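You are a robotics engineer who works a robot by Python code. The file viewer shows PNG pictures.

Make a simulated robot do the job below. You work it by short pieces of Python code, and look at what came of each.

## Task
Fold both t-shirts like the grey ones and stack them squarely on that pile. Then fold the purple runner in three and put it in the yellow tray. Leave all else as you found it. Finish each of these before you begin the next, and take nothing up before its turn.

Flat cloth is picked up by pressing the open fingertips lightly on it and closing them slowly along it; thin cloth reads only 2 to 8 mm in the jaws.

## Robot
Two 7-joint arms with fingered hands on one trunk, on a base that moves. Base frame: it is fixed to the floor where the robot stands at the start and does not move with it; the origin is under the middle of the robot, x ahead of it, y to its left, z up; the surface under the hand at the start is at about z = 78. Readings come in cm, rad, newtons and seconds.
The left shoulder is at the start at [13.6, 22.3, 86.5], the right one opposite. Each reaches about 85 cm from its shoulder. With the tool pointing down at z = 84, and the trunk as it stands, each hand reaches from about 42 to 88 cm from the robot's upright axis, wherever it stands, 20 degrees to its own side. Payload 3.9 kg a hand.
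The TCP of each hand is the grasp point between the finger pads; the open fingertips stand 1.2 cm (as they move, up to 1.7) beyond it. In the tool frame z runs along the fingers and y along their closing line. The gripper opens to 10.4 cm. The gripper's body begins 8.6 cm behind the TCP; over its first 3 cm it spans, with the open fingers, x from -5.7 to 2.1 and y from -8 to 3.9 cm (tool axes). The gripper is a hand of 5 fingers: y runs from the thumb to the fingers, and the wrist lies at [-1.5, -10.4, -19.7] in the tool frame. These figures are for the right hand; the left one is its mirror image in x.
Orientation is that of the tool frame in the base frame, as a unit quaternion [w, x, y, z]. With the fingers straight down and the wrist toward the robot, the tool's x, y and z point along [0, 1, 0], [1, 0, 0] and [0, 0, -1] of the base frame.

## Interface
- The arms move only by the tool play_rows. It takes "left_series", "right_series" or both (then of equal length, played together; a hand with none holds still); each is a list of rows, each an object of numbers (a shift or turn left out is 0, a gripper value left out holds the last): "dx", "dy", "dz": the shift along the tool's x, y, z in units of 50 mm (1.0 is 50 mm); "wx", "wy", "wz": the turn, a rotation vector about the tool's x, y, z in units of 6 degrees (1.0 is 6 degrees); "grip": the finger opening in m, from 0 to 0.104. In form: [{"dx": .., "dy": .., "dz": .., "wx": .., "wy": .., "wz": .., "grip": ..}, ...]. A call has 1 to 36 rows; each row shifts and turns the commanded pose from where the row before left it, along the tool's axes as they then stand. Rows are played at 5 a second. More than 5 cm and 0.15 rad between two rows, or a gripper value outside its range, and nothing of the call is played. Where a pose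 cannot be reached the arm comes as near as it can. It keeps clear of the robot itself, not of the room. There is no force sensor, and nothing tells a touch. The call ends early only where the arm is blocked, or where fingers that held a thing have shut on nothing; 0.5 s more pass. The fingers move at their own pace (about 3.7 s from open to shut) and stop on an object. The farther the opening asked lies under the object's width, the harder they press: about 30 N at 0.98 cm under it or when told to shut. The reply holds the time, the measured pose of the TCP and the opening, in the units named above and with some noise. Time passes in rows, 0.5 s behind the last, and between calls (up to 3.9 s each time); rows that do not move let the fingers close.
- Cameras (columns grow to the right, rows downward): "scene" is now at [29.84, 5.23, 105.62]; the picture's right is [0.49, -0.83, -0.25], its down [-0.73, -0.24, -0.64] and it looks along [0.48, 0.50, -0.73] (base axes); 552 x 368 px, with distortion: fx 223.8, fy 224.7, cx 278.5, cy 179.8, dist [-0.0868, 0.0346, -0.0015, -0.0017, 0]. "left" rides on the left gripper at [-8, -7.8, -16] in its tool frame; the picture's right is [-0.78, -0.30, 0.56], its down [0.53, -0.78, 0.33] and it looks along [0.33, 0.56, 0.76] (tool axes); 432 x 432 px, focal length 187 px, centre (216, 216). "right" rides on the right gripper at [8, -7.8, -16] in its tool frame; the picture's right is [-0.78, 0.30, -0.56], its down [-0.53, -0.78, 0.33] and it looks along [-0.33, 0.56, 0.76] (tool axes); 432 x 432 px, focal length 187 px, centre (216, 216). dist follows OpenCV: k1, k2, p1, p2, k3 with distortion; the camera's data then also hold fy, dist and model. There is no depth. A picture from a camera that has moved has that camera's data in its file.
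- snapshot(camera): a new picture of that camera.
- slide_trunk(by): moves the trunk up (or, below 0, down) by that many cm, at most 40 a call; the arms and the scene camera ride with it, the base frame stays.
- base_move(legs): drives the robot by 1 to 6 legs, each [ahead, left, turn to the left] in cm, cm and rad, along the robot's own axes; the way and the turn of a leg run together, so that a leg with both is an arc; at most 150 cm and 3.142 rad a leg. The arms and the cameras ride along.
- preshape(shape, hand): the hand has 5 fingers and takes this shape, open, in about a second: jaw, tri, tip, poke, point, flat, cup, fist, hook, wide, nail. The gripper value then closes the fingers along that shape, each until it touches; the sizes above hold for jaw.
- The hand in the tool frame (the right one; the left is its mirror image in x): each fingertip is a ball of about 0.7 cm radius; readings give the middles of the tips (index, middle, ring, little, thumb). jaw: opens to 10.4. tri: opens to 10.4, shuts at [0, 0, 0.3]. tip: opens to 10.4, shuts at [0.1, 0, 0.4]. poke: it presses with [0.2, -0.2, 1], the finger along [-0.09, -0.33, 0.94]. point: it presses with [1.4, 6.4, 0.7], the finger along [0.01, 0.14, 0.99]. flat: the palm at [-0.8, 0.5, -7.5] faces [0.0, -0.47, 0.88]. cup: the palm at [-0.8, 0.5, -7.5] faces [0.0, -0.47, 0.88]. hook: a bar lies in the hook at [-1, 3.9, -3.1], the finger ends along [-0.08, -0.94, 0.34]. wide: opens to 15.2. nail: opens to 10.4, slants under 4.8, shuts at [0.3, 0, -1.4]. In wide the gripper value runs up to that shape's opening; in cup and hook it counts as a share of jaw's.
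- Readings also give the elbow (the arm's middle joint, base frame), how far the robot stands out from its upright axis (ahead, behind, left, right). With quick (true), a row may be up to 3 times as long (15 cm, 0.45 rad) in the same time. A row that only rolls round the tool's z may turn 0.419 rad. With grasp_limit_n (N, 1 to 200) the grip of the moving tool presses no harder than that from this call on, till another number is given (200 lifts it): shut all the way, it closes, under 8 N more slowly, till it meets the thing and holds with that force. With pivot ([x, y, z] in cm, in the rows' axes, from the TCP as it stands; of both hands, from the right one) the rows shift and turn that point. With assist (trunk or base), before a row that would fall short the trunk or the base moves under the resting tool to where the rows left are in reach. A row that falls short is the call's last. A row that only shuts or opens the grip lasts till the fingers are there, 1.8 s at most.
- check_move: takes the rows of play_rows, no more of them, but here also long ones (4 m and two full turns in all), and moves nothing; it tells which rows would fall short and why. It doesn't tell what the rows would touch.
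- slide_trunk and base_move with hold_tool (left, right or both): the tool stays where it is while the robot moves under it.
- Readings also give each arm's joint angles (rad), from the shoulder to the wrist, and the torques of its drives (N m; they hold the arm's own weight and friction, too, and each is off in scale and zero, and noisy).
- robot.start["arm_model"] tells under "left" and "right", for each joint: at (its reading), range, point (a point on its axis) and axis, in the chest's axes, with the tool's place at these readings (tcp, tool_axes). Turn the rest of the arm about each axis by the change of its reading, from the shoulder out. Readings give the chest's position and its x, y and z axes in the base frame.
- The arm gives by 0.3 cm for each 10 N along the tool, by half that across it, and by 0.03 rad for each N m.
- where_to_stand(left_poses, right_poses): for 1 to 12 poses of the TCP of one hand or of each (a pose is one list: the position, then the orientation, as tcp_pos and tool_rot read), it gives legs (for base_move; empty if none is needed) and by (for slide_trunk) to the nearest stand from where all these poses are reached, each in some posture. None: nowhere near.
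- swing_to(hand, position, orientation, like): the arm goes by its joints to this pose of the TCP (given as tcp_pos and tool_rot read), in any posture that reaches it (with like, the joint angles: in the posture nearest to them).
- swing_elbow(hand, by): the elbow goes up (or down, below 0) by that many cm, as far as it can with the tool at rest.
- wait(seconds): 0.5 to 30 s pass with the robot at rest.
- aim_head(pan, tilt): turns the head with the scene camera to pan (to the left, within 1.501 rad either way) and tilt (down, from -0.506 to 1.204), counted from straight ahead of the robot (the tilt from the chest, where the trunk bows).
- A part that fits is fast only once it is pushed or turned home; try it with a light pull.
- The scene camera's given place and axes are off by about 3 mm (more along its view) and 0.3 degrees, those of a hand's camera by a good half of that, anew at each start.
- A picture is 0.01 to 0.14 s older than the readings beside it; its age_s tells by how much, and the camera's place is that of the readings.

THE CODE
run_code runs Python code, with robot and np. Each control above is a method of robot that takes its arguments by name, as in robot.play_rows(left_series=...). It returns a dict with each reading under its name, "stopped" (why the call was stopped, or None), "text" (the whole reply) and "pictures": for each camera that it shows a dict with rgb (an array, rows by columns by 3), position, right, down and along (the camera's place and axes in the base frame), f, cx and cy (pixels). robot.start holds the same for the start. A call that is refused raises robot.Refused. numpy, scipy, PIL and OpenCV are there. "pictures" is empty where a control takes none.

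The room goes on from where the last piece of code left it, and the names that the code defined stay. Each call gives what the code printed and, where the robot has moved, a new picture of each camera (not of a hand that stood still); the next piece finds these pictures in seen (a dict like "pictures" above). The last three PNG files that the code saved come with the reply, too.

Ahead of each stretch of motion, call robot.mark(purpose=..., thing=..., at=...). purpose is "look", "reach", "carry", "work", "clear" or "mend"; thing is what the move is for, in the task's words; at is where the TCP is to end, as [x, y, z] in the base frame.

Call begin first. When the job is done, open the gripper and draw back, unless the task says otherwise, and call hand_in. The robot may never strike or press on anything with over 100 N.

Request:
begin()

```text
The code runs in /workdir/runs/start0.
t: 0.0
left_tcp_pos: [45.69, 41.25, 93.1]
left_tool_rot: [0.0, 0.707, 0.707, 0.0]
left_grip_width: 10.36
left_shape: jaw
left_fingertips: [[-0.65, 5.75, 0.26], [1.04, 5.91, 0.47], [2.77, 6.03, -0.09], [4.31, 5.67, -1.85], [-0.02, -5.97, 0.16]]
left_joint angles: [2.7, 1.438, -1.321, 1.913, 1.663, -1.82, 0.487]
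left_joint torques: [9.35, -5.97, 5.11, -2.1, -0.55, 0.61, 0.0]
left_elbow: [18.2, 54.5, 90.8]
right_tcp_pos: [49.8, -4.98, 95.45]
right_tool_rot: [-0.001, 0.707, 0.707, -0.001]
right_grip_width: 10.36
right_shape: jaw
right_fingertips: [[0.57, 5.78, 0.38], [-1.07, 5.88, 0.41], [-2.8, 5.91, 0.07], [-4.32, 5.71, -1.86], [0.04, -5.88, 0.2]]
right_joint angles: [2.704, 0.466, -1.354, 1.834, -1.492, 1.784, -1.761]
right_joint torques: [12.67, 1.0, 6.52, -2.31, -0.6, -0.25, -0.15]
right_elbow: [36.9, -35.3, 105.6]
trunk travel left (down, up): [-2.8, 36.4]
robot x, y, heading: [-0.13, 0.02, 0.004]
stands out: [57.0, 46.0, 61.0, 42.0]
chest position: [10.24, 0.14, 88.23]
chest axes: [[0.893, -0.0007, -0.4501], [0.0, 1.0, -0.0016], [0.4501, 0.0014, 0.893]]
head pan, tilt: [0.585, 0.449]
at 0 s; pictures: scene, right, left
```

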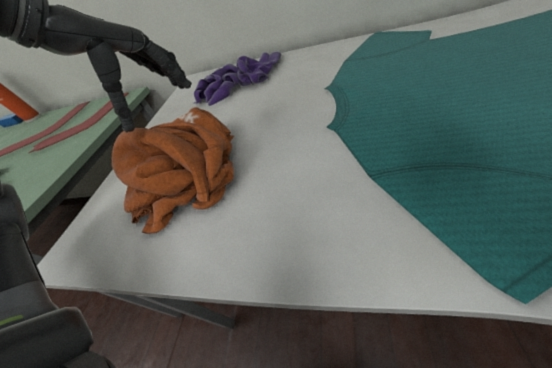

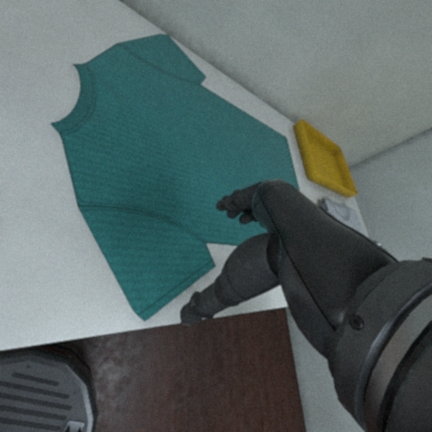

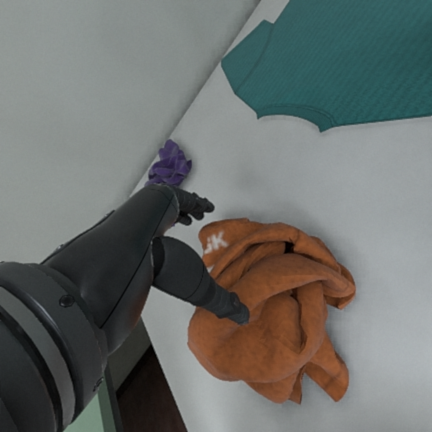

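```python
import numpy as np, cv2, json
from PIL import Image
print(robot.start.keys())
print({k:(v if k!='rgb' else v.shape) for k,v in robot.start['pictures']['scene'].items()})
print(robot.start['arm_model'])
print([m for m in dir(robot) if not m.startswith('_')])
import inspect
for m in dir(robot):
    if not m.startswith('_') and callable(getattr(robot,m)):
        try: print(m, inspect.signature(getattr(robot,m)))
        except Exception as e: print(m,e)
```

```text
dict_keys(['stopped', 'text', 't', 'left_tcp_pos', 'left_tool_rot', 'left_grip_width', 'left_shape', 'left_fingertips', 'left_joint angles', 'left_joint torques', 'left_elbow', 'right_tcp_pos', 'right_tool_rot', 'right_grip_width', 'right_shape', 'right_fingertips', 'right_joint angles', 'right_joint torques', 'right_elbow', 'trunk travel left (down, up)', 'robot x, y, heading', 'stands out', 'chest position', 'chest axes', 'head pan, tilt', 'pictures', 'arm_model'])
{'position': array([ 29.84,   5.23, 105.62]), 'right': array([ 0.4925, -0.8345, -0.2469]), 'down': array([-0.729 , -0.2406, -0.6408]), 'along': array([ 0.4754,  0.4957, -0.7269]), 'f': 223.8, 'cx': 278.5, 'cy': 179.8, 'fy': 224.7, 'dist': array([-0.0868,  0.0346, -0.0015, -0.0017,  0.    ]), 'model': 'radial', 'age_s': 0.045, 'rgb': (368, 552, 3)}
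{'left': {'at': [2.69915, 1.43745, -1.32069, 1.91271, 1.6633, -1.82125, 0.48695], 'range': [[-1.15192, 2.96706], [-0.40143, 2.56563], [-2.56563, 2.56563], [0.03491, 2.51327], [-2.86234, 2.86234], [-2.00713, 2.00713], [-3.00197, 3.00197]], 'point': [[3.71, 15.22, 0.0], [3.7, 22.17, 0.0], [4.25, 31.91, 1.2], [5.9, 54.37, 5.94], [7.63, 51.75, 15.31], [10.82, 42.41, 33.34], [15.76, 42.42, 30.92]], 'axis': [[0.0007, -1.0, -0.0014], [-0.905, -0.0012, 0.4254], [-0.0558, -0.991, -0.1217], [0.9812, -0.0319, -0.1902], [-0.1552, 0.4547, -0.877], [-0.2046, -0.8833, -0.4217], [-0.8979, -0.0022, 0.4403]], 'slides': [False, False, False, False, False, False, False], 'tcp': [29.06, 40.96, 20.47], 'tool_axes': [[-0.0016, 1.0, 0.0018], [0.892, 0.0006, 0.4521], [0.4521, 0.0023, -0.892]]}, 'right': {'at': [2.70317, 0.4653, -1.35385, 1.83399, -1.49191, 1.78338, -1.76139], 'range': [[-1.15192, 2.96706], [-0.40143, 2.56563], [-2.56563, 2.56563], [0.03491, 2.51327], [-2.86234, 2.86234], [-2.00713, 2.00713], [-3.00197, 3.00197]], 'point': [[3.73, -15.49, -0.05], [3.73, -22.44, -0.06], [7.44, -26.86, 7.9], [16.07, -35.42, 27.45], [15.74, -26.56, 31.8], [13.5, -6.84, 37.18], [18.44, -6.83, 34.75]], 'axis': [[0.0007, -1.0, -0.0014], [0.9067, 0.0012, -0.4217], [0.3772, -0.4496, 0.8097], [-0.9261, -0.1934, 0.324], [-0.1087, 0.959, 0.2617], [-0.4333, 0.1913, -0.8807], [0.8975, 0.0021, -0.4411]], 'slides': [False, False, False, False, False, False, False], 'tcp': [31.73, -5.29, 24.3], 'tool_axes': [[-0.0011, 1.0, 0.0026], [0.8924, -0.0002, 0.4513], [0.4513, 0.0028, -0.8924]]}}
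['Refused', 'start']
Refused no signature found for builtin type <class '__main__.Refused'>
at 0 s; pictures: none, as the robot has not moved
```

```python
from scipy.spatial.transform import Rotation as Rot
import pickle, os
def save(im,name,s=1):
    if s!=1: im=cv2.resize(im,None,fx=s,fy=s,interpolation=cv2.INTER_CUBIC)
    Image.fromarray(im).save(name)
def K_(c): return np.array([[c['f'],0,c['cx']],[0,c.get('fy',c['f']),c['cy']],[0,0,1.]])
def D_(c): return np.array(c.get('dist',np.zeros(5)),float)
def ray(c,u,v):
    p=cv2.undistortPointsIter(np.array([[[u,v]]],float),K_(c),D_(c),None,None,(3,50,1e-9))[0,0]
    d=p[0]*np.array(c['right'])+p[1]*np.array(c['down'])+np.array(c['along'])
    return d/np.linalg.norm(d)
def px2w(c,u,v,z=78.):
    d=ray(c,u,v); o=np.array(c['position']); return o+d*(z-o[2])/d[2]
def w2px(c,P):
    P=np.atleast_2d(np.array(P,float))-np.array(c['position'])
    X=P@np.array(c['right']);Y=P@np.array(c['down']);Z=P@np.array(c['along'])
    Zs=np.where(Z>1e-3,Z,np.nan)
    x=X/Zs;y=Y/Zs;k1,k2,p1,p2,k3=D_(c);r2=x*x+y*y
    f=1+k1*r2+k2*r2**2+k3*r2**3
    xd=x*f+2*p1*x*y+p2*(r2+2*x*x);yd=y*f+p1*(r2+2*y*y)+2*p2*x*y
    return np.stack([c['f']*xd+c['cx'],c.get('fy',c['f'])*yd+c['cy']],1)
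def tri(obs):
    A=np.zeros((3,3));b=np.zeros(3)
    for c,u,v in obs:
        d=ray(c,u,v);M=np.eye(3)-np.outer(d,d);A+=M;b+=M@np.array(c['position'])
    p=np.linalg.solve(A,b)
    return p,[np.round(w2px(c,p)[0]-[u,v],1) for c,u,v in obs]
def ortho(c,xr=(30,120),yr=(-100,80),z=78.,s=6,grid=True):
    # picture: up=+x, left=+y
    xs=np.arange(xr[1],xr[0],-1/s);ys=np.arange(yr[1],yr[0],-1/s)
    Y,X=np.meshgrid(ys,xs)
    uv=w2px(c,np.stack([X.ravel(),Y.ravel(),np.full(X.size,z)],1)).reshape(*X.shape,2)
    uv=np.nan_to_num(uv,nan=-1e4).clip(-1e4,1e4).astype(np.float32)
    im=cv2.remap(c['rgb'],uv[...,0],uv[...,1],cv2.INTER_CUBIC)
    if grid: im=drawgrid(im,xr,yr,s)
    return im
def drawgrid(im,xr,yr,s,st=10):
    im=np.ascontiguousarray(im); ov=im.copy()
    for x in range(int(np.ceil(xr[0]/st)*st),int(xr[1])+1,st):
        r=int(round((xr[1]-x)*s));cv2.line(ov,(0,r),(im.shape[1],r),(255,255,0),1)
    for y in range(int(np.ceil(yr[0]/st)*st),int(yr[1])+1,st):
        q=int(round((yr[1]-y)*s));cv2.line(ov,(q,0),(q,im.shape[0]),(255,255,0),1)
    im=cv2.addWeighted(im,0.7,ov,0.3,0)
    for x in range(int(np.ceil(xr[0]/st)*st),int(xr[1])+1,st):
        cv2.putText(im,str(x),(2,int(round((xr[1]-x)*s))-2),0,0.4,(255,60,60),1)
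    for y in range(int(np.ceil(yr[0]/st)*st),int(yr[1])+1,st):
        cv2.putText(im,str(y),(int(round((yr[1]-y)*s))+2,12),0,0.4,(255,60,60),1)
    return im
P0=robot.start['pictures']
robot.mark(purpose='look',thing='grey pile and yellow tray',at=[49.8,-5,95.4])
r=robot.aim_head(pan=-0.6,tilt=0.35)
print(r['text'])
S1=r['pictures']['scene'] if 'scene' in r['pictures'] else robot.snapshot(camera='scene')['pictures']['scene']
save(S1['rgb'],'a.png',2)
```

```text
t: 1.8
left_tcp_pos: [45.68, 41.22, 93.1]
left_tool_rot: [0.0, 0.707, 0.707, -0.001]
left_grip_width: 10.36
left_shape: jaw
left_fingertips: [[-0.65, 5.75, 0.26], [1.04, 5.91, 0.47], [2.77, 6.03, -0.09], [4.31, 5.67, -1.85], [-0.02, -5.97, 0.16]]
left_joint angles: [2.698, 1.436, -1.319, 1.913, 1.665, -1.822, 0.489]
left_joint torques: [9.19, -6.06, 4.9, -2.24, -0.58, 0.58, 0.0]
left_elbow: [18.2, 54.5, 90.8]
right_tcp_pos: [49.79, -5.01, 95.46]
right_tool_rot: [-0.001, 0.707, 0.707, -0.002]
right_grip_width: 10.36
right_shape: jaw
right_fingertips: [[0.57, 5.78, 0.38], [-1.07, 5.88, 0.41], [-2.8, 5.91, 0.07], [-4.32, 5.71, -1.86], [0.04, -5.88, 0.2]]
right_joint angles: [2.704, 0.464, -1.354, 1.833, -1.491, 1.784, -1.763]
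right_joint torques: [12.8, 0.85, 6.4, -2.45, -0.59, -0.25, -0.14]
right_elbow: [37.0, -35.2, 105.6]
trunk travel left (down, up): [-2.8, 36.4]
robot x, y, heading: [-0.13, 0.02, 0.004]
stands out: [57.0, 46.0, 61.0, 42.0]
chest position: [10.24, 0.13, 88.23]
chest axes: [[0.893, -0.0006, -0.4501], [0.0, 1.0, -0.0015], [0.4501, 0.0014, 0.893]]
head pan, tilt: [-0.602, 0.351]
at 2 s; pictures: scene, a.png
```

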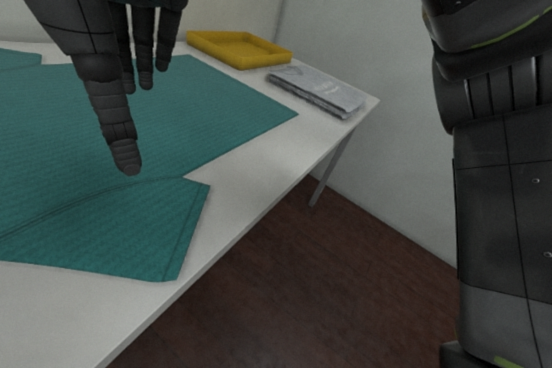

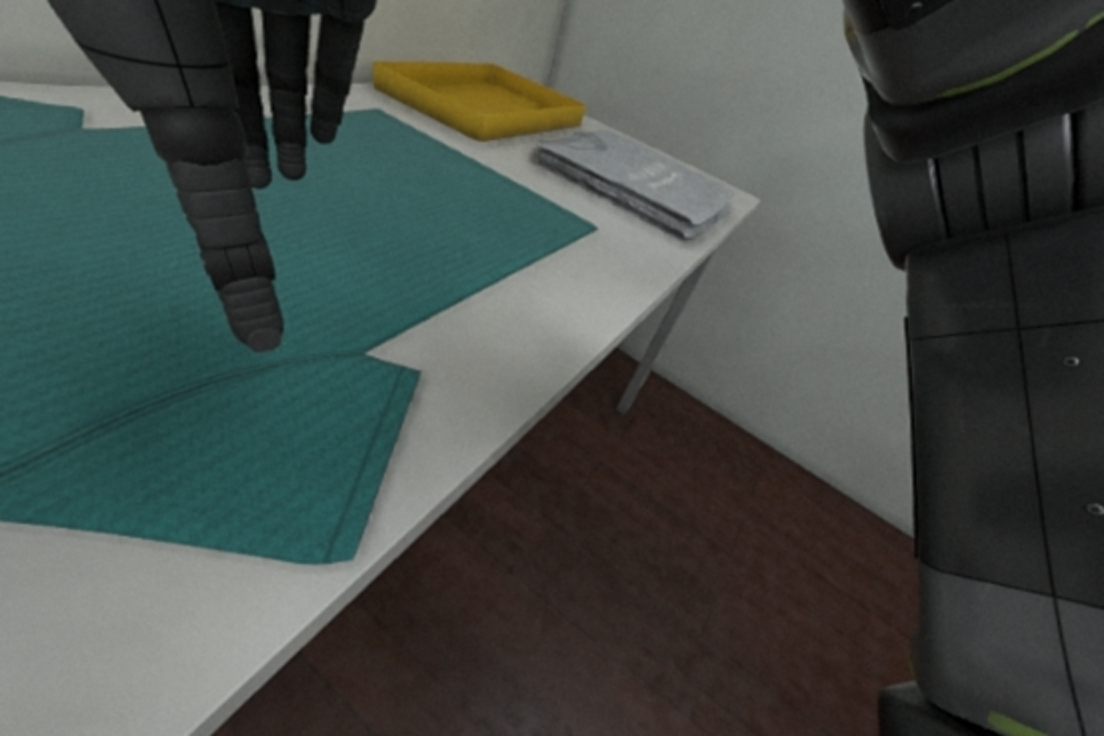

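```python
a=ortho(P0['scene'],(20,125),(-110,90),s=5);b=ortho(S1,(20,125),(-110,90),s=5)
save(np.vstack([a,b]),'a.png')
a=ortho(P0['left'],(20,125),(-110,90),s=5);b=ortho(P0['right'],(20,125),(-110,90),s=5)
save(np.vstack([a,b]),'b.png')
save(S1['rgb'][40:140,240:400],'c.png',7)
```

```text
at 2 s; pictures: a.png, b.png, c.png
```

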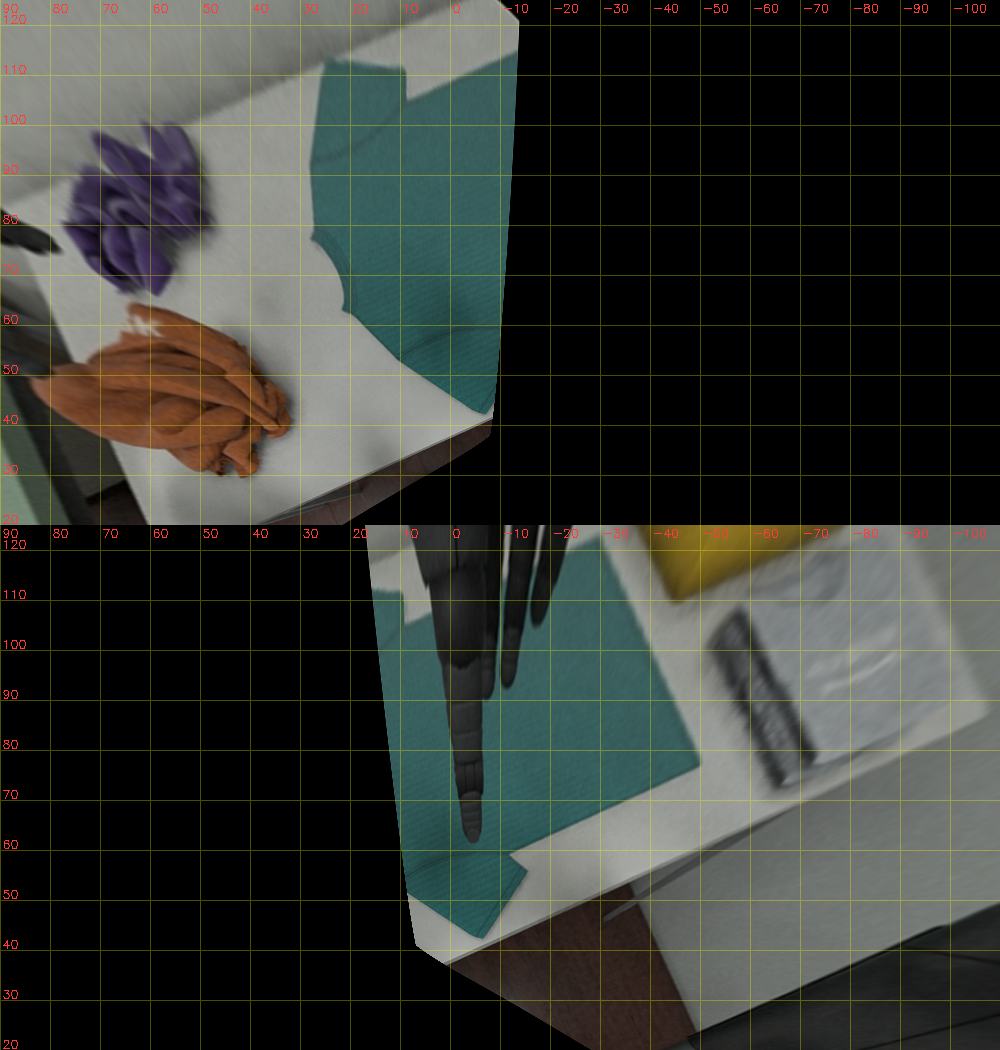

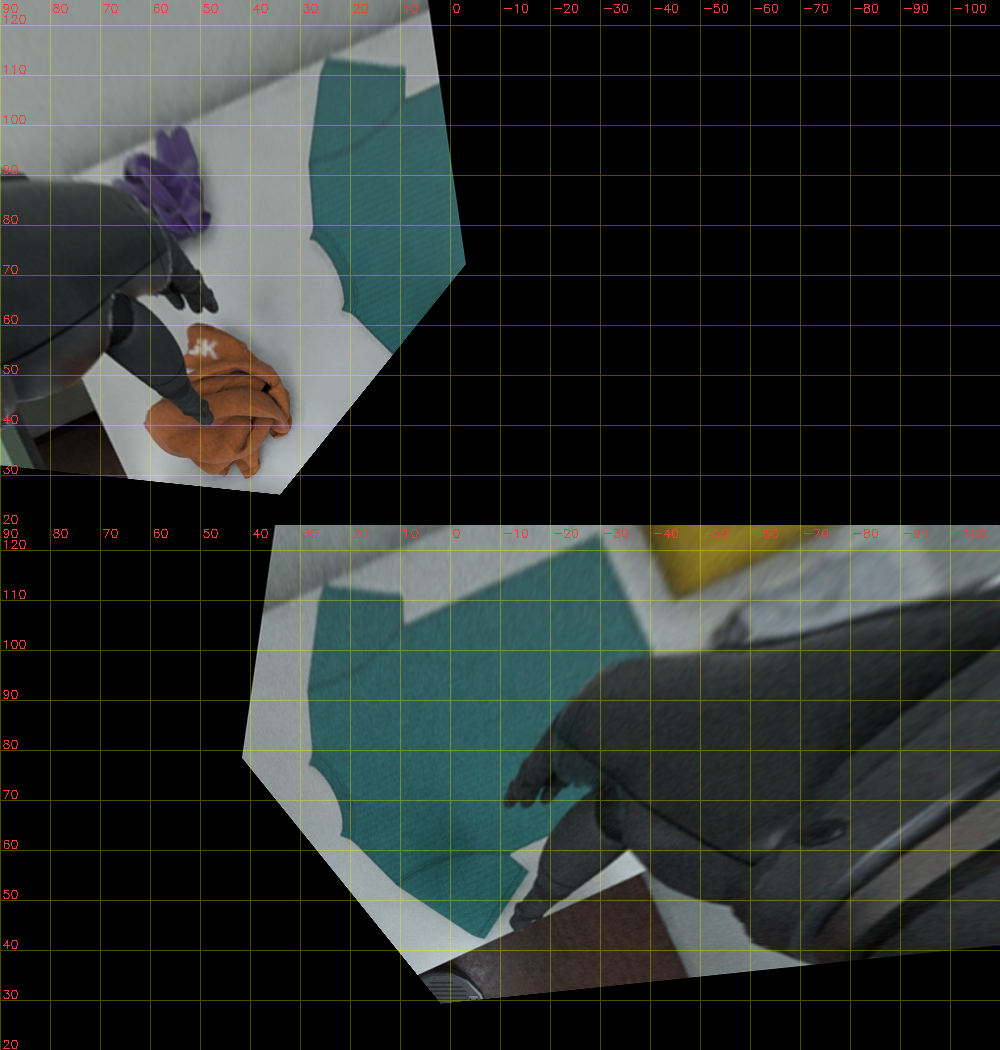

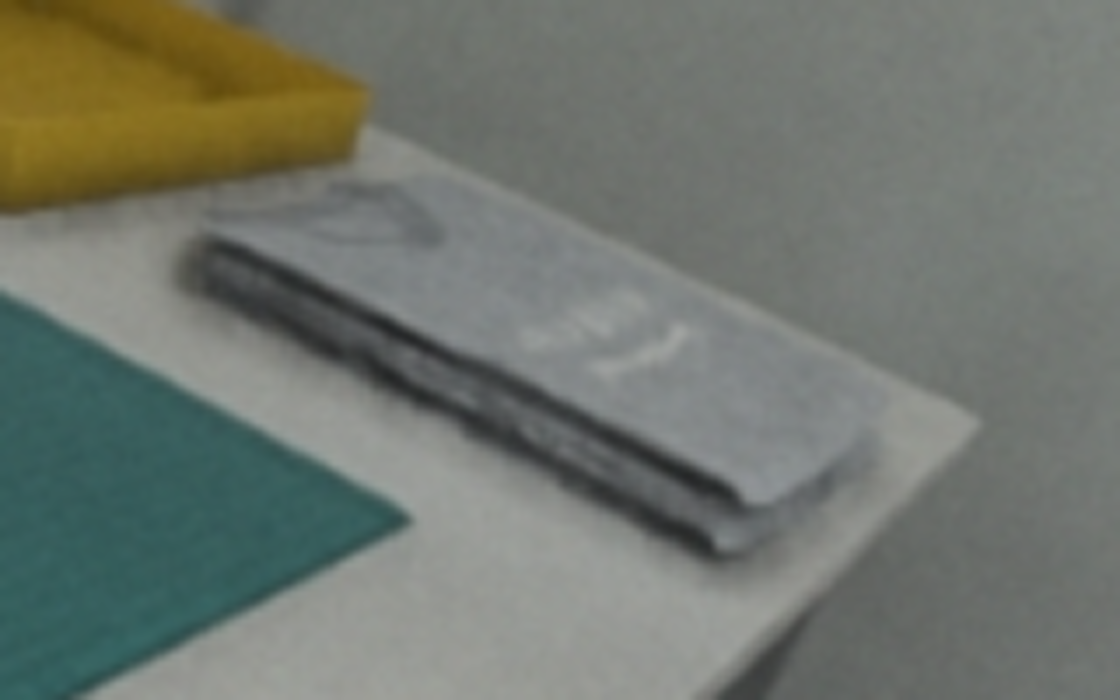

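```python
def snap(cam='scene',n=1):
    cs=[robot.snapshot(camera=cam)['pictures'][cam] for i in range(n)]
    c=dict(cs[-1]); c['rgb']=np.mean([k['rgb'].astype(float) for k in cs],0).round().astype(np.uint8)
    for key in ('position','right','down','along'):
        c[key]=np.mean([np.array(k[key]) for k in cs],0)
    return c
S1=snap('scene',8);R1=snap('right',8);L1=snap('left',8)
save(R1['rgb'][0:340,20:380],'a.png',3)
save(L1['rgb'],'b.png',2.5)
save(S1['rgb'][40:140,240:400],'c.png',7)
for nm,c,pts in [('S0',P0['scene'],[(45,287),(300,306),(550,321)]),('S1',S1,[(95,367),(250,214),(380,100)]),('R',R1,[(2,350),(150,328),(285,307)])]:
    print(nm,[np.round(px2w(c,*p),1) for p in pts])
```

```text
S0 [array([14.5, 50.9, 78. ]), array([32.4, 12. , 78. ]), array([41.6, -8.4, 78. ])]
S1 [array([37.4,  1.5, 78. ]), array([ 48.1, -19.3,  78. ]), array([  86.8, -107.1,   78. ])]
R [array([35.2,  6.4, 78. ]), array([41.7, -8.1, 78. ]), array([ 55.5, -38.4,  78. ])]
at 2 s; pictures: a.png, b.png, c.png
```

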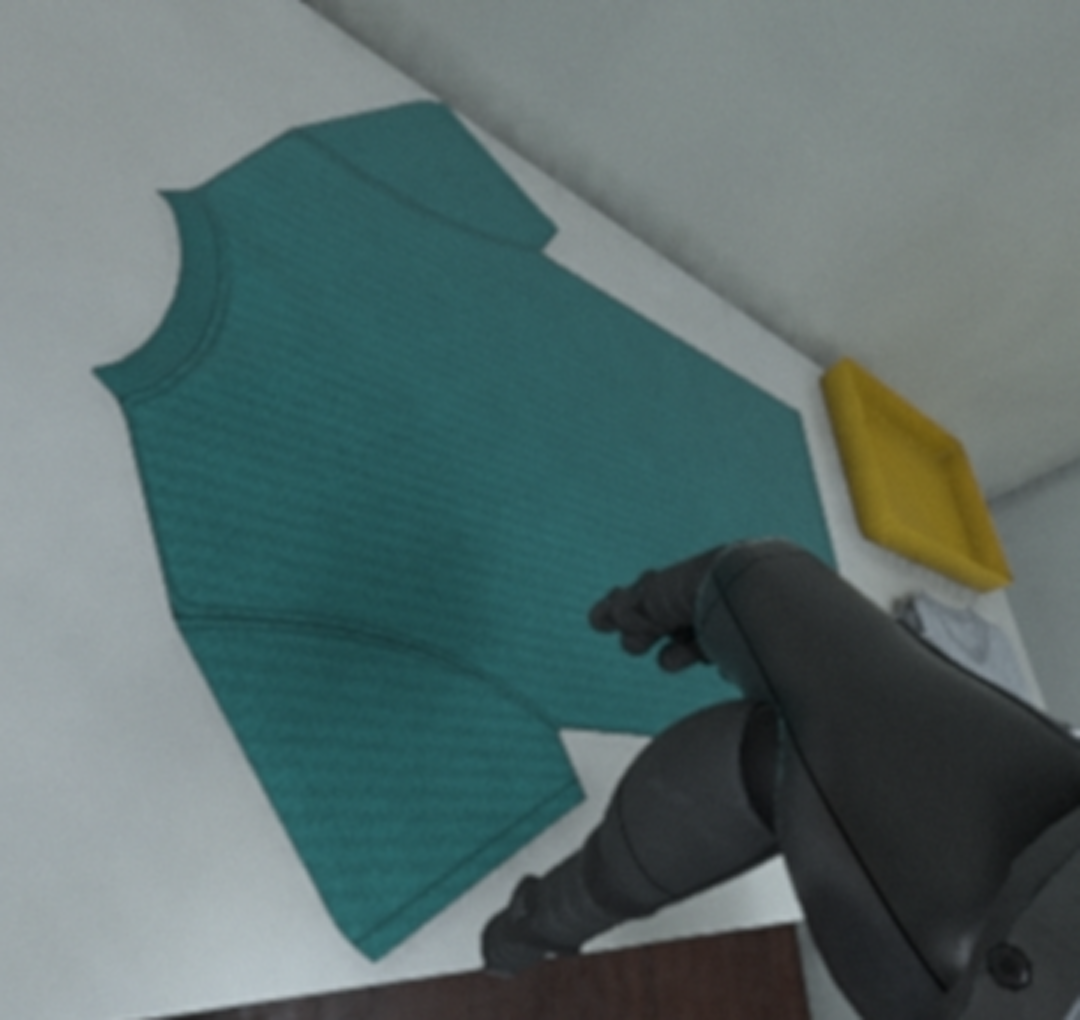

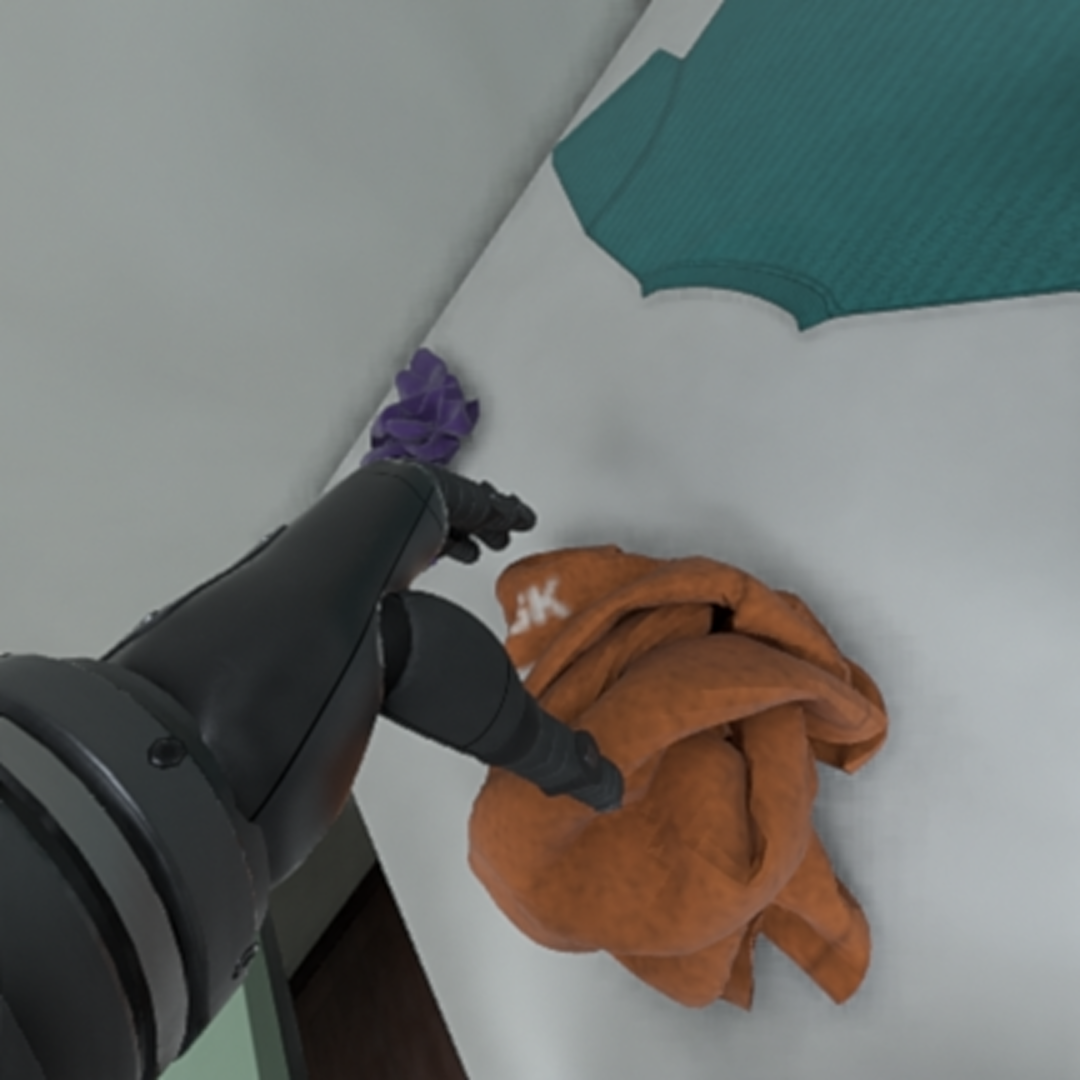

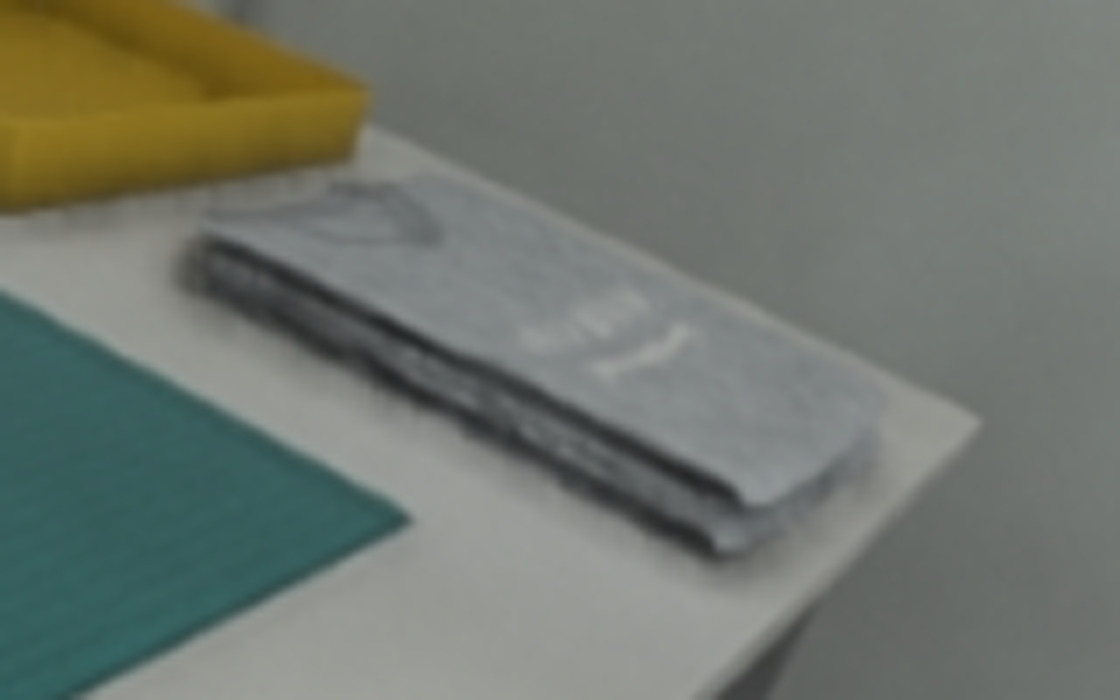

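```python
TH=0.429
RT=Rot.from_euler('z',TH).as_matrix()   # T->base
def toT(c):
    d=dict(c)
    for k in ('position','right','down','along'): d[k]=RT.T@np.array(c[k],float)
    return d
def b2t(p): return RT.T@np.array(p,float)
def t2b(p): return RT@np.array(p,float)
s0,s1,l1,r1=toT(P0['scene']),toT(S1),toT(L1),toT(R1)
# collar tips, sleeve corners
print(tri([(l1,643/2.5-.3,295/2.5-.3),(r1,20+160/3-.3,191/3-.3),(s0,325,89)]))
print(tri([(l1,802/2.5-.3,329/2.5-.3),(r1,20+94/3-.3,371/3-.3),(s0,327,127)]))
print(tri([(s1,176.5,280),(r1,20+374/3-.3,961/3-.3),(s0,525,303)]))
print(tri([(s1,209.5,185.5),(r1,20+584/3-.3,797/3-.3)]))
a=ortho(s0,(25,125),(-150,70),s=5);b=ortho(s1,(25,125),(-150,70),s=5)
save(np.vstack([a,b]),'a.png')
a=ortho(l1,(25,125),(-150,70),s=5);b=ortho(r1,(25,125),(-150,70),s=5)
save(np.vstack([a,b]),'b.png')
```

```text
(array([81.88230913, -6.67438828, 78.01980575]), [array([0.5, 0.7]), array([1.6, 1.1]), array([-1. , -0.9])])
(array([66.18916914, -6.54658107, 78.14496759]), [array([0.3, 0.2]), array([1.2, 0.5]), array([-0.8, -0.3])])
(array([ 35.5951228 , -23.68003798,  78.25869413]), [array([ 1.2, -1.5]), array([-0.4,  1.2]), array([-3.7, -1.9])])
(array([ 44.21796893, -37.07920073,  78.26934183]), [array([ 0.1, -0.1]), array([-0.1, -0. ])])
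at 2 s; pictures: a.png, b.png
```

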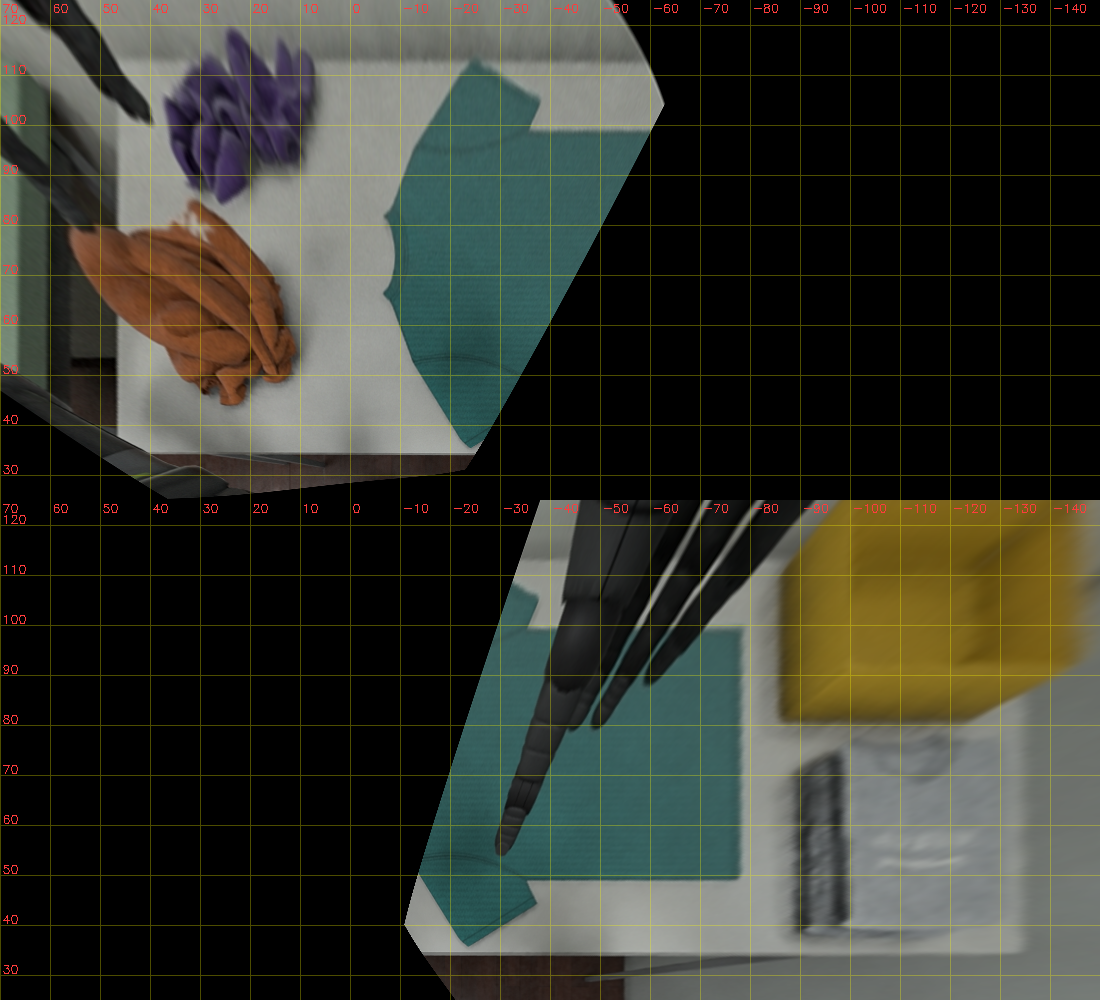

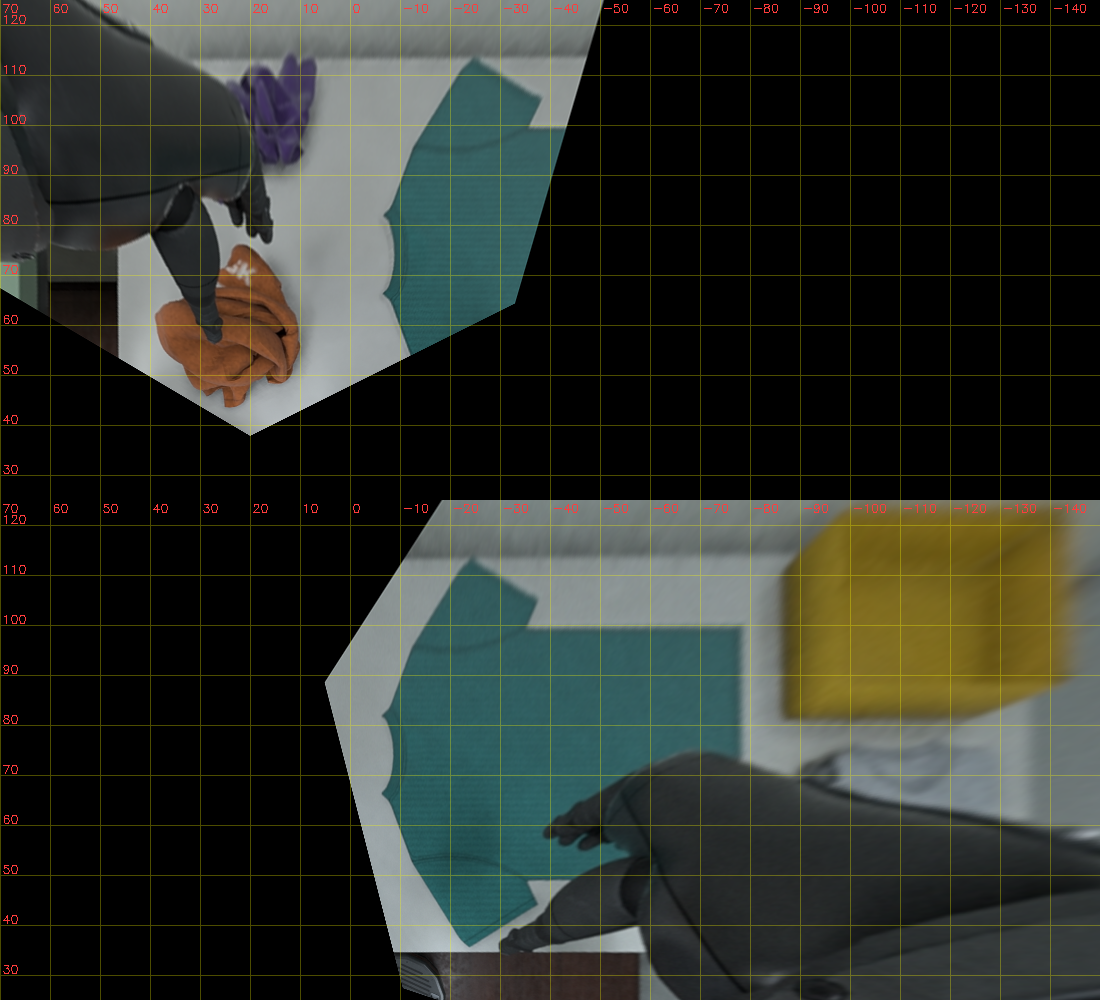

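```python
print('wall right',px2w(s1,310,176,0),px2w(s1,455,268,0))
print('leg foot',px2w(s1,311,207,0), 'left leg', px2w(s0,232,326,0))
print('R floor line',px2w(r1,287,310,0),px2w(r1,305,430,0))
def Rdown(yaw=0,pitch=0,roll=0):
    # T-frame tool rotation; yaw about vertical (deg), pitch: fingers tilt forward (deg), roll: tilt about the closing line
    R0=np.array([[0,1,0],[1,0,0],[0,0,-1.]])
    return Rot.from_euler('z',yaw,degrees=True).as_matrix()@Rot.from_euler('y',-pitch,degrees=True).as_matrix()@Rot.from_euler('x',roll,degrees=True).as_matrix()@R0
def pose_b(p,R):
    q=Rot.from_matrix(RT@R).as_quat(); return [float(x) for x in list(t2b(p))+[q[3],q[0],q[1],q[2]]]
r=robot.where_to_stand(left_poses=[pose_b([38,-26,79.3],Rdown()),pose_b([60,-26,100],Rdown()),pose_b([83,-26,80],Rdown())],right_poses=[pose_b([50,-76,79.3],Rdown()),pose_b([71,-76,80],Rdown())])
print(r['text'])
r=robot.where_to_stand(left_poses=[pose_b([60,-26,150],Rdown(0,60))],right_poses=[pose_b([60,-76,150],Rdown(0,60))])
print(r['text'])
print(robot.check_move(right_series=[{'dy':8}])['text'])
print(robot.check_move(right_series=[{'dy':-4}])['text'])
```

```text
wall right [  53.95690142 -156.25896008    0.        ] [ -64.93310595 -157.08159097    0.        ]
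leg foot [ 3.82354229e+01 -1.27834852e+02 -1.42108547e-14] left leg [3.89656282e+01 4.16726622e+01 1.42108547e-14]
R floor line [  20.42455524 -160.52860428    0.        ] [ -53.00867321 -157.72408532    0.        ]
legs: [[45.0, -52.5, 0.0]]
by: 10.0
legs: [[30.0, -15.0, 0.0]]
by: 30.0
right hand would fall short: row 1 (row 1: the arm is stretched; short by 11.7 cm and 0.0 rad; no clear posture reaches the last pose from here; it does with the base 20.0 cm ahead and 0.0 to the left; with assist the robot looks for a place from which the rows are in reach)
right fingertips at the last pose, as now bent (base frame): [[95.5, -4.5, 95.2], [95.6, -6.2, 95.1], [95.6, -7.9, 95.5], [95.4, -9.4, 97.4], [83.8, -5.1, 95.3]]
right hand would fall short: row 1 (row 1: the arm would meet the robot's body; short by 12.3 cm and 0.0 rad; the last pose is in reach with the trunk moved by 10.0 cm; with assist the robot looks for a place from which the rows are in reach)
right fingertips at the last pose, as now bent (base frame): [[35.5, -4.5, 95.3], [35.6, -6.2, 95.2], [35.6, -7.9, 95.6], [35.4, -9.4, 97.5], [23.8, -5.1, 95.4]]
at 2 s; pictures: scene
```

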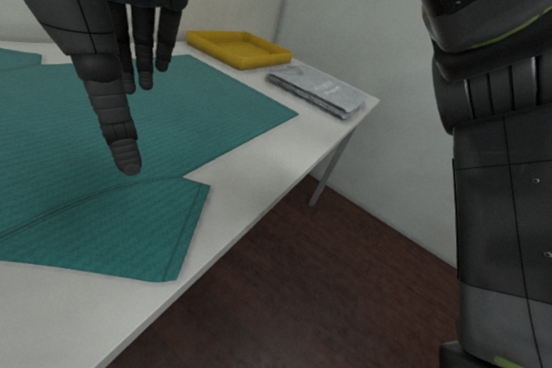

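```python
ST={}
def upd(r):
    for k,v in r.items():
        if k not in('pictures','text'): ST[k]=v
    return r
def tcp(h):
    q=ST[h+'_tool_rot']; return b2t(ST[h+'_tcp_pos']), RT.T@Rot.from_quat([q[1],q[2],q[3],q[0]]).as_matrix()
def basepose():
    x,y,a=ST['robot x, y, heading']; p=b2t([x,y,0]); return np.array([p[0],p[1],a-TH])
def status():
    print('t',ST['t'],'stopped',ST['stopped'],'base',np.round(basepose(),3),'chest',np.round(b2t(ST['chest position']),1),'bow',round(np.degrees(np.arcsin(-ST['chest axes'][0][2])),1),'trunk',ST['trunk travel left (down, up)'],'out',ST['stands out'],'head',ST['head pan, tilt'])
    for h in('left','right'):
        p,R=tcp(h);print(h,np.round(p,2),'z',np.round(R[:,2],2),'y',np.round(R[:,1],2),'grip',ST[h+'_grip_width'],'elbow',np.round(b2t(ST[h+'_elbow']),0),'q',np.round(ST[h+'_joint angles'],2))
upd(robot.start)
robot.mark(purpose='reach',thing='teal t-shirt',at=[45.7,41.2,113])
r=upd(robot.slide_trunk(by=22)); status(); print(r['text'][-300:])
```

```text
t 5.2 stopped None base [-0.11   0.072 -0.425] chest [ -0.5   0.4 113.3] bow 4.4 trunk [-24.8, 14.4] out [58.0, 39.0, 60.0, 40.0] head [-0.602, 0.351]
left [ 58.79  18.54 114.98] z [ 0.  0. -1.] y [ 0.91 -0.42  0.  ] grip 10.36 elbow [ 36.  41. 114.] q [ 1.58  1.22 -0.74  1.74  1.37 -1.76  0.4 ]
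right [ 43.35 -25.26 117.27] z [-0.  0. -1.] y [ 0.91 -0.42 -0.  ] grip 10.36 elbow [ 14. -44. 127.] q [ 2.09  0.42 -1.39  1.63 -1.74  1.68 -1.96]
30.7, -33.8, 126.8]
trunk travel left (down, up): [-24.8, 14.4]
robot x, y, heading: [-0.13, 0.02, 0.004]
stands out: [58.0, 39.0, 60.0, 40.0]
chest position: [-0.66, 0.17, 113.33]
chest axes: [[0.9971, -0.0001, -0.0761], [0.0, 1.0, -0.0015], [0.0761, 0.0015, 0.9971]]
head pan, tilt: [-0.602, 0.351]
at 5 s; pictures: scene, right, left
```

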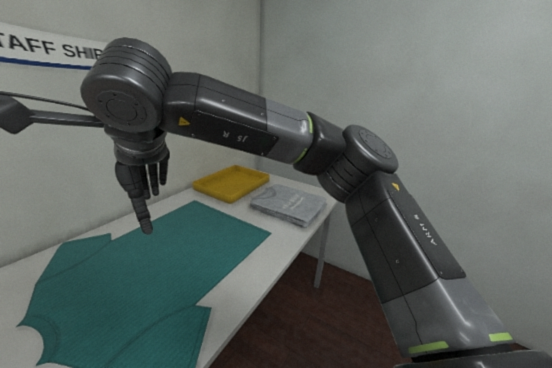

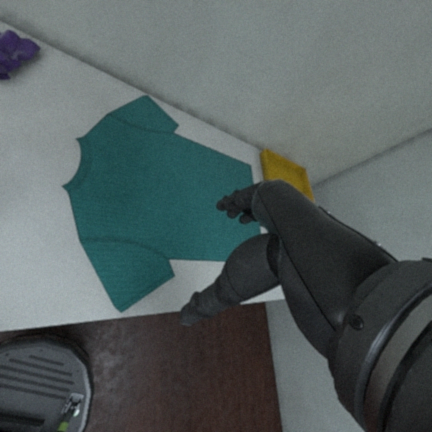

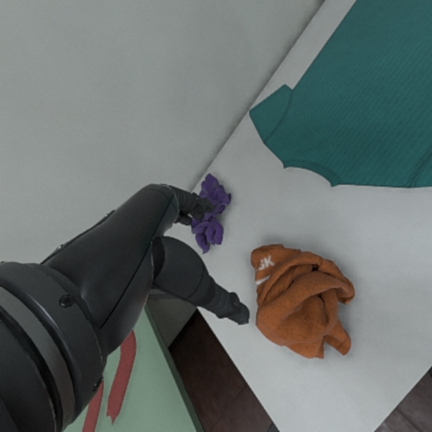

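```python
s2=toT(snap('scene',10)); l2=toT(snap('left',6)); r2=toT(snap('right',6))
print(s2['position'])
save(s2['rgb'][155:245,180:345],'a.png',7)
save(ortho(s2,(30,120),(-140,-70),z=81,s=11),'b.png')
save(s2['rgb'][10:170,0:200],'c.png',5)
```

```text
[  7.81659359  -9.13961513 137.8       ]
at 5 s; pictures: a.png, b.png, c.png
```

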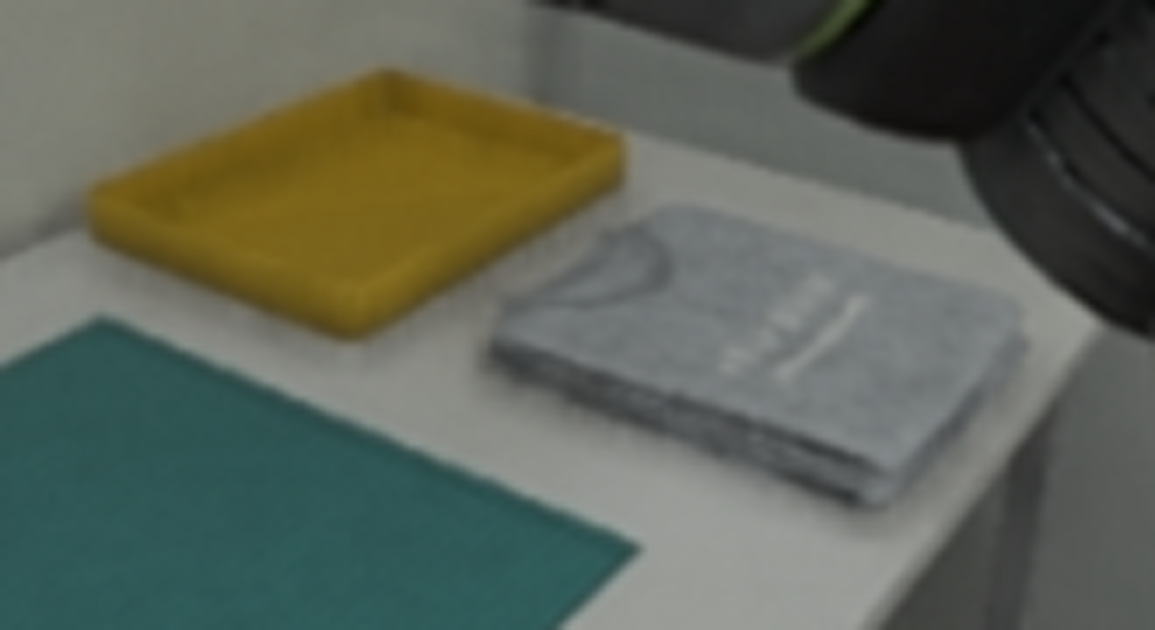

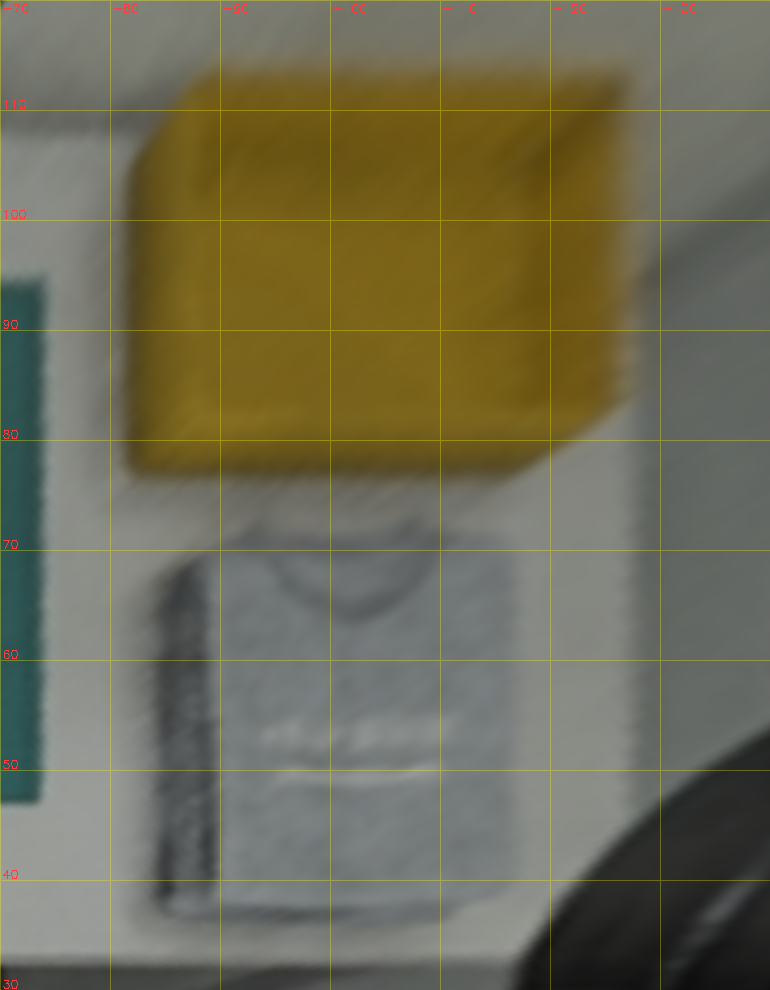

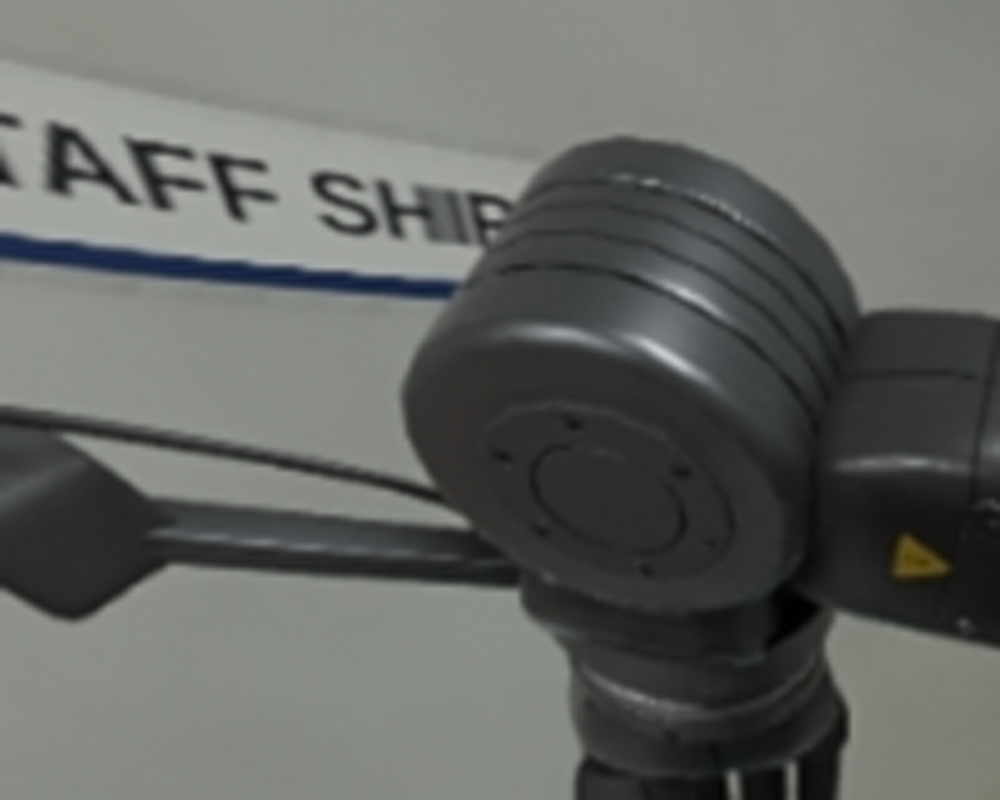

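```python
save(r2['rgb'][290:432,0:200],'a.png',5)
for z in (20,30,40): print(z,[np.round(px2w(r2,*p,z),1) for p in [(0,343),(40,336),(70,343),(88,365),(92,395),(85,428)]])
AM=robot.start['arm_model']
def fk(h,q,full=False):
    m=AM[h];T=np.eye(4);pts=[];axs=[]
    for i in range(7):
        a=np.array(m['axis'][i]);a=a/np.linalg.norm(a);p=np.array(m['point'][i])
        pts.append(T[:3,:3]@p+T[:3,3]);axs.append(T[:3,:3]@a)
        R=Rot.from_rotvec(a*(q[i]-m['at'][i])).as_matrix();Ti=np.eye(4);Ti[:3,:3]=R;Ti[:3,3]=p-R@p;T=T@Ti
    P=T[:3,:3]@np.array(m['tcp'])+T[:3,3];R=T[:3,:3]@np.array(m['tool_axes']).T
    return (P,R,np.array(pts),np.array(axs)) if full else (P,R)
def chestT():
    return b2t(ST['chest position']), RT.T@np.array(ST['chest axes']).T
for h in('left','right'):
    c,C=chestT();P,R=fk(h,ST[h+'_joint angles']);print(c+C@P,tcp(h)[0],np.abs(C@R-tcp(h)[1]).max())
def ik(h,p,R,q0,chest=None,it=60,qref=None):
    c,C=chest if chest is not None else chestT()
    pt=C.T@(np.array(p)-c);Rt=C.T@R;q=np.array(q0,float);rg=np.array(AM[h]['range'])
    for k in range(it):
        P,Rr,pts,axs=fk(h,q,True)
        e=np.r_[pt-P,20*Rot.from_matrix(Rt@Rr.T).as_rotvec()]
        if np.linalg.norm(e)<0.02: break
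        J=np.vstack([np.cross(axs,P-pts).T,20*axs.T])
        dq=J.T@np.linalg.solve(J@J.T+4*np.eye(6),e)
        dq*=min(1,0.3/np.abs(dq).max());q=np.clip(q+dq,rg[:,0]+.03,rg[:,1]-.03)
    return q,np.linalg.norm(e),c+C@pts[3]
```

```text
20 [array([25.6,  6.9, 20. ]), array([26.1, -4.1, 20. ]), array([ 21.9, -14.7,  20. ]), array([ 12.5, -22.7,  20. ]), array([  1.5, -25.9,  20. ]), array([ -8.5, -25.2,  20. ])]
30 [array([26.8,  5. , 30. ]), array([27.3, -5.1, 30. ]), array([ 23.5, -14.7,  30. ]), array([ 14.9, -22. ,  30. ]), array([  4.9, -24.9,  30. ]), array([ -4.2, -24.2,  30. ])]
40 [array([28. ,  3.1, 40. ]), array([28.5, -6. , 40. ]), array([ 25. , -14.7,  40. ]), array([ 17.3, -21.3,  40. ]), array([  8.3, -23.9,  40. ]), array([  0. , -23.3,  40. ])]
[ 58.45309761  18.56244725 115.21139913] [ 58.78760896  18.53633278 114.98      ] 0.004082600372202346
[ 43.04113335 -25.26066566 117.35995581] [ 43.3506011  -25.26131201 117.27      ] 0.002270727278610863
at 5 s; pictures: a.png
```

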